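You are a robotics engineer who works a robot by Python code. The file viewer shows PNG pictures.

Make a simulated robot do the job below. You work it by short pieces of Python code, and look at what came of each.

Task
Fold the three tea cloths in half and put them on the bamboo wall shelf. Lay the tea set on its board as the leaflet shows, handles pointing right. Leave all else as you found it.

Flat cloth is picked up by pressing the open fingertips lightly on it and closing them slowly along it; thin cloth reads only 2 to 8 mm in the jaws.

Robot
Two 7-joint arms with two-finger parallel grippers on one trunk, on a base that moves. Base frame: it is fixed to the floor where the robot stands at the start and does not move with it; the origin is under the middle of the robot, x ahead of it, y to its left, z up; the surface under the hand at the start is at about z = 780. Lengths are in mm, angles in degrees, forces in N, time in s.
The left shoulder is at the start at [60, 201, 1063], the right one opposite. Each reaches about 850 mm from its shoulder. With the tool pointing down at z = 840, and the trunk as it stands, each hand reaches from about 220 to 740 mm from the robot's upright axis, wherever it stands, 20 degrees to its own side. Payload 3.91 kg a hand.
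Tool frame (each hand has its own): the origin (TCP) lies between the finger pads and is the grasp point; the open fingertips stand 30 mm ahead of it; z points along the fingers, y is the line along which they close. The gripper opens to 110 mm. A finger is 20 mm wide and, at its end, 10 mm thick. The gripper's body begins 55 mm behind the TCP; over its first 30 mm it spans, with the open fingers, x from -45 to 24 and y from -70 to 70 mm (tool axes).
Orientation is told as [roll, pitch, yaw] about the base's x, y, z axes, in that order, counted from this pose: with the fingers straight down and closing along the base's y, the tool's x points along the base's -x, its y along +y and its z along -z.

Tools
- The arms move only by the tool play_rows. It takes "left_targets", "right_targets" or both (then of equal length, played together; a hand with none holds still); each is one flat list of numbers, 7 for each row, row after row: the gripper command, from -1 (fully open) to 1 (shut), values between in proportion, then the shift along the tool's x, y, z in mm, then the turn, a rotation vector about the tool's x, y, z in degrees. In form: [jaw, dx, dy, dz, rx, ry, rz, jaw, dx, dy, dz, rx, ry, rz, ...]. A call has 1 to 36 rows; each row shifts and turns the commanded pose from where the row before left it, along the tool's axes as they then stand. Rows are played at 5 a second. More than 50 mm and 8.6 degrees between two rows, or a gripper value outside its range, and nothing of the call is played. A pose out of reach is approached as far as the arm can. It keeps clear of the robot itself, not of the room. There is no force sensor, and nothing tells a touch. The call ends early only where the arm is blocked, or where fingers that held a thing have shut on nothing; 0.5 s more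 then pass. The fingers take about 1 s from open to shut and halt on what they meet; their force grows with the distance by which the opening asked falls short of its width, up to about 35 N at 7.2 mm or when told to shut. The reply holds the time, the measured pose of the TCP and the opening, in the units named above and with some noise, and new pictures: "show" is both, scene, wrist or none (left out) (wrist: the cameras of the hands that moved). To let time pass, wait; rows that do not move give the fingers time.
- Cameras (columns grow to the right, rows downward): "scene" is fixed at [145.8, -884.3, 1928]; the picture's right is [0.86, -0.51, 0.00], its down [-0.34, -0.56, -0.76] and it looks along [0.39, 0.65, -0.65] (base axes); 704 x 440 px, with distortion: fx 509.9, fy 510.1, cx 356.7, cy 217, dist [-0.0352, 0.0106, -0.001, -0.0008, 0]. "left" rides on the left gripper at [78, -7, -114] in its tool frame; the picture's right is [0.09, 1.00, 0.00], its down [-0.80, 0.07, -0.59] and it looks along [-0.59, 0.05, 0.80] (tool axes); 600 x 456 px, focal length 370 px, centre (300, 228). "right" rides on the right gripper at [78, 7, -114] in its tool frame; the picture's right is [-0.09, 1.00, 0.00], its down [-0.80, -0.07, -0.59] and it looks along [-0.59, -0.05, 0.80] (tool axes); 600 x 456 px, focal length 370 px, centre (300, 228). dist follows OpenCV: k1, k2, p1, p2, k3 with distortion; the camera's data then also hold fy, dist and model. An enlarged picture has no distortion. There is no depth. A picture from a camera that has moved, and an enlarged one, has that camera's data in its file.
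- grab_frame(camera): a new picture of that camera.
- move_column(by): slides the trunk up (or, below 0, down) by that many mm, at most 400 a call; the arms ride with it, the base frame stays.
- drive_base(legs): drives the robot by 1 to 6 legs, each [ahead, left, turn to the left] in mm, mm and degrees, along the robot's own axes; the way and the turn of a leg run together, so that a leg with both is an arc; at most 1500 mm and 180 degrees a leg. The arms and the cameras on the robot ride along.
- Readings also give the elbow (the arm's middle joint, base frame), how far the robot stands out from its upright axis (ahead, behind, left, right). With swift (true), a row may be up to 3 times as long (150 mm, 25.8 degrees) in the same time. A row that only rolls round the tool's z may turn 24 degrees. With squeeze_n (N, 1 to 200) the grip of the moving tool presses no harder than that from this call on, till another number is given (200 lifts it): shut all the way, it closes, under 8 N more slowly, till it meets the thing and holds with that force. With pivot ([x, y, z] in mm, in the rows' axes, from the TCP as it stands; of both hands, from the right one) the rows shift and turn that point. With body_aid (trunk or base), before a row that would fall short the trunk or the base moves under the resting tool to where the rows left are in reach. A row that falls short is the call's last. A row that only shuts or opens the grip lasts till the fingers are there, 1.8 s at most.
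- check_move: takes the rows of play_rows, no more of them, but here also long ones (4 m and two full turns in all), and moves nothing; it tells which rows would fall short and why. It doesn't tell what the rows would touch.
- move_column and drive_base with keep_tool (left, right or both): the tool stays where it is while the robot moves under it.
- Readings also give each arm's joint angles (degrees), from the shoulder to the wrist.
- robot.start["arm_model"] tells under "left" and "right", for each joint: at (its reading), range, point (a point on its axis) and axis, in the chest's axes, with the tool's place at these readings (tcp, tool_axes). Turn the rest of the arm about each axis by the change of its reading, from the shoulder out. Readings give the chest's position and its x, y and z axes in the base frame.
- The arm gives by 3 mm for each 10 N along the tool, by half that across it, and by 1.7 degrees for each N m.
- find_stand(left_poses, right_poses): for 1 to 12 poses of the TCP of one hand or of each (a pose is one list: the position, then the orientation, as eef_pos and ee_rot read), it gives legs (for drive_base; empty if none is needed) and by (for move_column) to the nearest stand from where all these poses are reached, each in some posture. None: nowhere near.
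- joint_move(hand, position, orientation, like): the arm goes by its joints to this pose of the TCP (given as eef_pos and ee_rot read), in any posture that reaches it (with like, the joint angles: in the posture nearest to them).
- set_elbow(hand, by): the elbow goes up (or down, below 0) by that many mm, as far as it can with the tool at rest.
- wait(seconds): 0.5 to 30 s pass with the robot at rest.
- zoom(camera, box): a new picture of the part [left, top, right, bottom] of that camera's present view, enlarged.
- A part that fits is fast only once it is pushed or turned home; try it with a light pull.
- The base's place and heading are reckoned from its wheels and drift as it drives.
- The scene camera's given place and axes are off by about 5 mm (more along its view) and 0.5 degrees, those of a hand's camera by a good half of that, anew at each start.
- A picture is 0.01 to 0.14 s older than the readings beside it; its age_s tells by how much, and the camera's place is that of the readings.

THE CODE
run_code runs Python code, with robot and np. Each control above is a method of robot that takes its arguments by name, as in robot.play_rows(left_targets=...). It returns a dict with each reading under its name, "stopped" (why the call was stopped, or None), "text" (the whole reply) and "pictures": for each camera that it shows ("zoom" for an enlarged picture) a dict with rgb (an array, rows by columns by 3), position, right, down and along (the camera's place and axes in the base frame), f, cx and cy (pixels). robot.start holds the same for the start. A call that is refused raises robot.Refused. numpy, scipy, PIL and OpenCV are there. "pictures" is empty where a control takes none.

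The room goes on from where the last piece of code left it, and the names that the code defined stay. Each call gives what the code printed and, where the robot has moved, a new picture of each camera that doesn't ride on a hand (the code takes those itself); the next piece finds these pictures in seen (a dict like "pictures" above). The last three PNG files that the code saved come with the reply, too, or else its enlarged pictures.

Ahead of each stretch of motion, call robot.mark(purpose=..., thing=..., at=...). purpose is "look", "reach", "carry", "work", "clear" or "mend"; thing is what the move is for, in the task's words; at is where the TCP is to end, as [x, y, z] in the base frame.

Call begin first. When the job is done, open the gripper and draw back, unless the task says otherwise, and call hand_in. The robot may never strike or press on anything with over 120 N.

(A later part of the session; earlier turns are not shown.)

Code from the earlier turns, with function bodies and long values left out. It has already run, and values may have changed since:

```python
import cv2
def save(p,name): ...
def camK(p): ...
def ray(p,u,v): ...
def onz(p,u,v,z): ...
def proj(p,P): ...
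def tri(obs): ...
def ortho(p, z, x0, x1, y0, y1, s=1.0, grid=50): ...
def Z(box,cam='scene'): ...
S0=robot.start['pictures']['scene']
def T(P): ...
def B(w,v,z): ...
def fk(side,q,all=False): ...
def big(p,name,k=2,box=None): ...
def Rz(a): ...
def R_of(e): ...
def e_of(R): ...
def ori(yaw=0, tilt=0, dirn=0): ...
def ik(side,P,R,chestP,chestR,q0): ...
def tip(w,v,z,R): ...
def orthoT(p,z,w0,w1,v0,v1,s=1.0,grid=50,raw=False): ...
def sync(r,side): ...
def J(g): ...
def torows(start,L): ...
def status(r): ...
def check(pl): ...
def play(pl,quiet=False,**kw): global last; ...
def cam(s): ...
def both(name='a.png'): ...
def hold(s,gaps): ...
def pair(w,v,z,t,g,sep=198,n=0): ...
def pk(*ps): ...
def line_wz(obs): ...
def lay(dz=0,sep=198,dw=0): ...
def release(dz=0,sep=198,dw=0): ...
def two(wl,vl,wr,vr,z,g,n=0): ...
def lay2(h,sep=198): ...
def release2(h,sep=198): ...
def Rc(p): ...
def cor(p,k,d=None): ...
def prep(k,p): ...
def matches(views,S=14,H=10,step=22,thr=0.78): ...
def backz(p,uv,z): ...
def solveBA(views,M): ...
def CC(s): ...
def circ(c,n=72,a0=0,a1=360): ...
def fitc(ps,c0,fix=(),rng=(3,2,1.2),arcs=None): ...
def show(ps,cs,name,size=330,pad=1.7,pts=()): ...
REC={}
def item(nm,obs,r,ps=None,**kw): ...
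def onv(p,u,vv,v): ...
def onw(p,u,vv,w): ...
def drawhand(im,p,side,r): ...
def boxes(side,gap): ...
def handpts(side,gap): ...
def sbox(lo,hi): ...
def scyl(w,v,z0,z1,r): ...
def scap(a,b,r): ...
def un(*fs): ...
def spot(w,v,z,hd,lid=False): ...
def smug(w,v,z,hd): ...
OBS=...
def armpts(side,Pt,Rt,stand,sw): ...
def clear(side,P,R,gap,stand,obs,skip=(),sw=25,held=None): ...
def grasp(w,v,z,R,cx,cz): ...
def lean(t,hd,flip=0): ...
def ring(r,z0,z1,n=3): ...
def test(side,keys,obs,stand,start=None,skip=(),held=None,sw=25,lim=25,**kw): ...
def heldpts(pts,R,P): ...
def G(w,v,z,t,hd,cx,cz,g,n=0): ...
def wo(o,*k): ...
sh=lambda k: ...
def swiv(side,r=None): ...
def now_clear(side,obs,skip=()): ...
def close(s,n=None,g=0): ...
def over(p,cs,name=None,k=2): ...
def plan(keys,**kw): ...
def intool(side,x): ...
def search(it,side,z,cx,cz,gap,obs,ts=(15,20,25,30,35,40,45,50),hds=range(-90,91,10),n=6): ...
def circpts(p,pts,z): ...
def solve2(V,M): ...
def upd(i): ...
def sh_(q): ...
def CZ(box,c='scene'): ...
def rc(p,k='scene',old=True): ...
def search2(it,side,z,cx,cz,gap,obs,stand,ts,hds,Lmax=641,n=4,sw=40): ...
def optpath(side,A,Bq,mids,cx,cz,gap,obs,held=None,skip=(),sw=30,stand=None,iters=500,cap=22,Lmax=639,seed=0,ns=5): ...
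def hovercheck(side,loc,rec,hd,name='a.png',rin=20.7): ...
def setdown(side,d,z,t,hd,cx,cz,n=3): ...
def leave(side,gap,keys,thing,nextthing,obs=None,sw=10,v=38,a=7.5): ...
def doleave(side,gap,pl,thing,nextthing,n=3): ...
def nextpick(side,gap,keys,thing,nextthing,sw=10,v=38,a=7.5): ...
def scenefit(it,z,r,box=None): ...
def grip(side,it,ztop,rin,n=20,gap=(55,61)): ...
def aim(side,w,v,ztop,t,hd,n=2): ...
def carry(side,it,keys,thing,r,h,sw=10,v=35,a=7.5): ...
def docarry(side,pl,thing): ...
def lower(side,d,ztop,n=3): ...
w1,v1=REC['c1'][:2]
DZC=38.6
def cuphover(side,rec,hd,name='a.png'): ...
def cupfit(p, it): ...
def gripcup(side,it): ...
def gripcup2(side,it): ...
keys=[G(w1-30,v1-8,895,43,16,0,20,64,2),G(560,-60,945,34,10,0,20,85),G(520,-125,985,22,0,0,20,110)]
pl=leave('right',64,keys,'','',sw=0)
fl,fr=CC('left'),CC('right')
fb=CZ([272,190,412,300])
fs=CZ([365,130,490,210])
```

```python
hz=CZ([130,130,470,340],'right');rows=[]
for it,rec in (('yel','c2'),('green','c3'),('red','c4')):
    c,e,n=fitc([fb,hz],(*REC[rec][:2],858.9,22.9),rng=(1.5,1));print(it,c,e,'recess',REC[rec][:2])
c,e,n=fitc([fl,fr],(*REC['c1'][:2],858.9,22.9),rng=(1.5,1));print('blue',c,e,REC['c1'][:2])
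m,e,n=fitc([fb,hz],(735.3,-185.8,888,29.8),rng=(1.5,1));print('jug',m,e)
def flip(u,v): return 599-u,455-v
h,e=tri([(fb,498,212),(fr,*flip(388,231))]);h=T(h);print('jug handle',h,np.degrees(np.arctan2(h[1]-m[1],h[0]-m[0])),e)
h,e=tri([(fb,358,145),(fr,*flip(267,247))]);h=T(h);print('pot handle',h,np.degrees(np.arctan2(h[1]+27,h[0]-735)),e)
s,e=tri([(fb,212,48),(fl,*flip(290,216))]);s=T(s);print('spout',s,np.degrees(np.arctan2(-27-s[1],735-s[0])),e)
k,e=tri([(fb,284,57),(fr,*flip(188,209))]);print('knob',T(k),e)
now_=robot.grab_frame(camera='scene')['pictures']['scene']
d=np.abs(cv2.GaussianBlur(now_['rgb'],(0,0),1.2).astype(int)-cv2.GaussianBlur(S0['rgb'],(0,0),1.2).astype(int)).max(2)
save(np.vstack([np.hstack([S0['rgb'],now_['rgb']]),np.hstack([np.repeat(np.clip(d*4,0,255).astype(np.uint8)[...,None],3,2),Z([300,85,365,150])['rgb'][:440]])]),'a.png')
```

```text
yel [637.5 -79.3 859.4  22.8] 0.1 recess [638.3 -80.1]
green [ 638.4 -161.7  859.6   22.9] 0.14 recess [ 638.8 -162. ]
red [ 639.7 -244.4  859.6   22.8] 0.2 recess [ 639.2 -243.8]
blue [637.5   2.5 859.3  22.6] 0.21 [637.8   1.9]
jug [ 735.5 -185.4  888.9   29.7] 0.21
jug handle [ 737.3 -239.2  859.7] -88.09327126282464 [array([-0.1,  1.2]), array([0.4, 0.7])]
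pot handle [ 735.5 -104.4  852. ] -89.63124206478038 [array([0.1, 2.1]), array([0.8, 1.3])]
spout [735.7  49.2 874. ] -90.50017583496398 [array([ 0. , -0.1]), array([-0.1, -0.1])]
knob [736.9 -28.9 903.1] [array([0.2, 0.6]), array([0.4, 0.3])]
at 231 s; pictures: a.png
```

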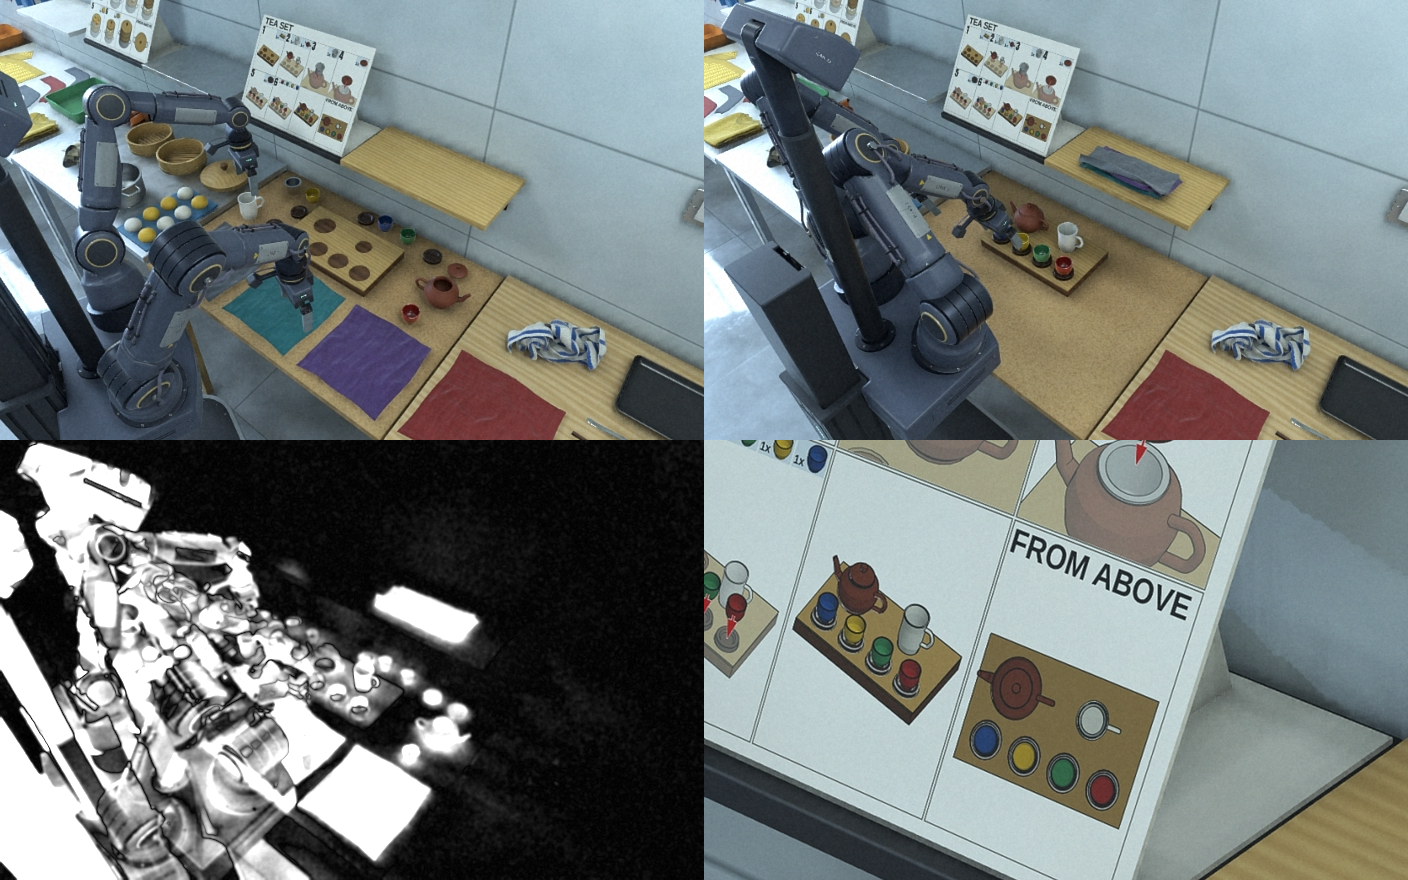

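```python
a=Z([288,100,324,130]);b=Z([270,72,310,98]);save(np.hstack([a['rgb'],b['rgb']]),'a.png')
```

```text
at 231 s; pictures: a.png
```

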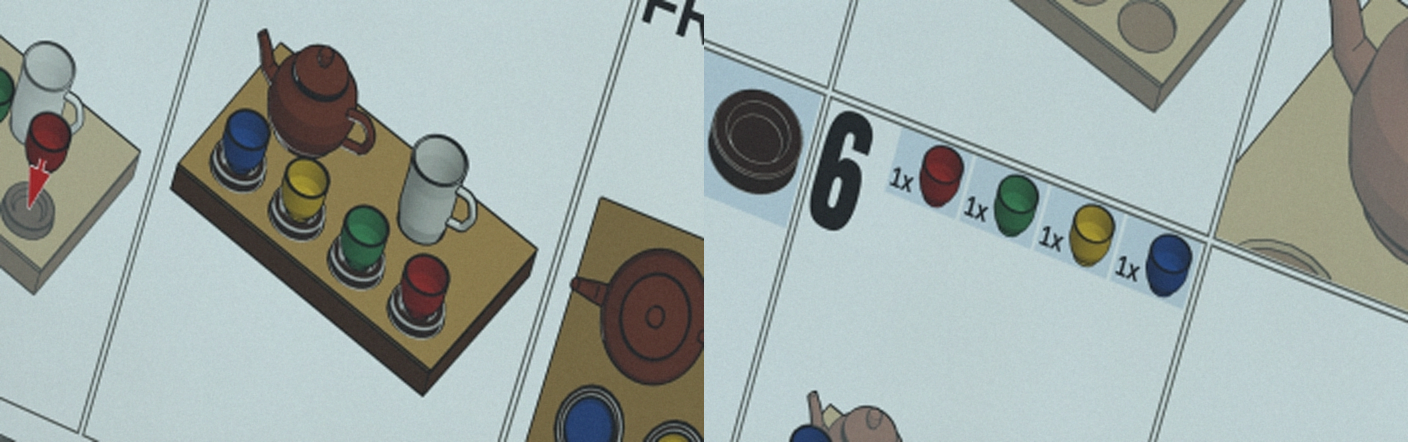

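Request:
hand_in()

```text
Handed in.
```

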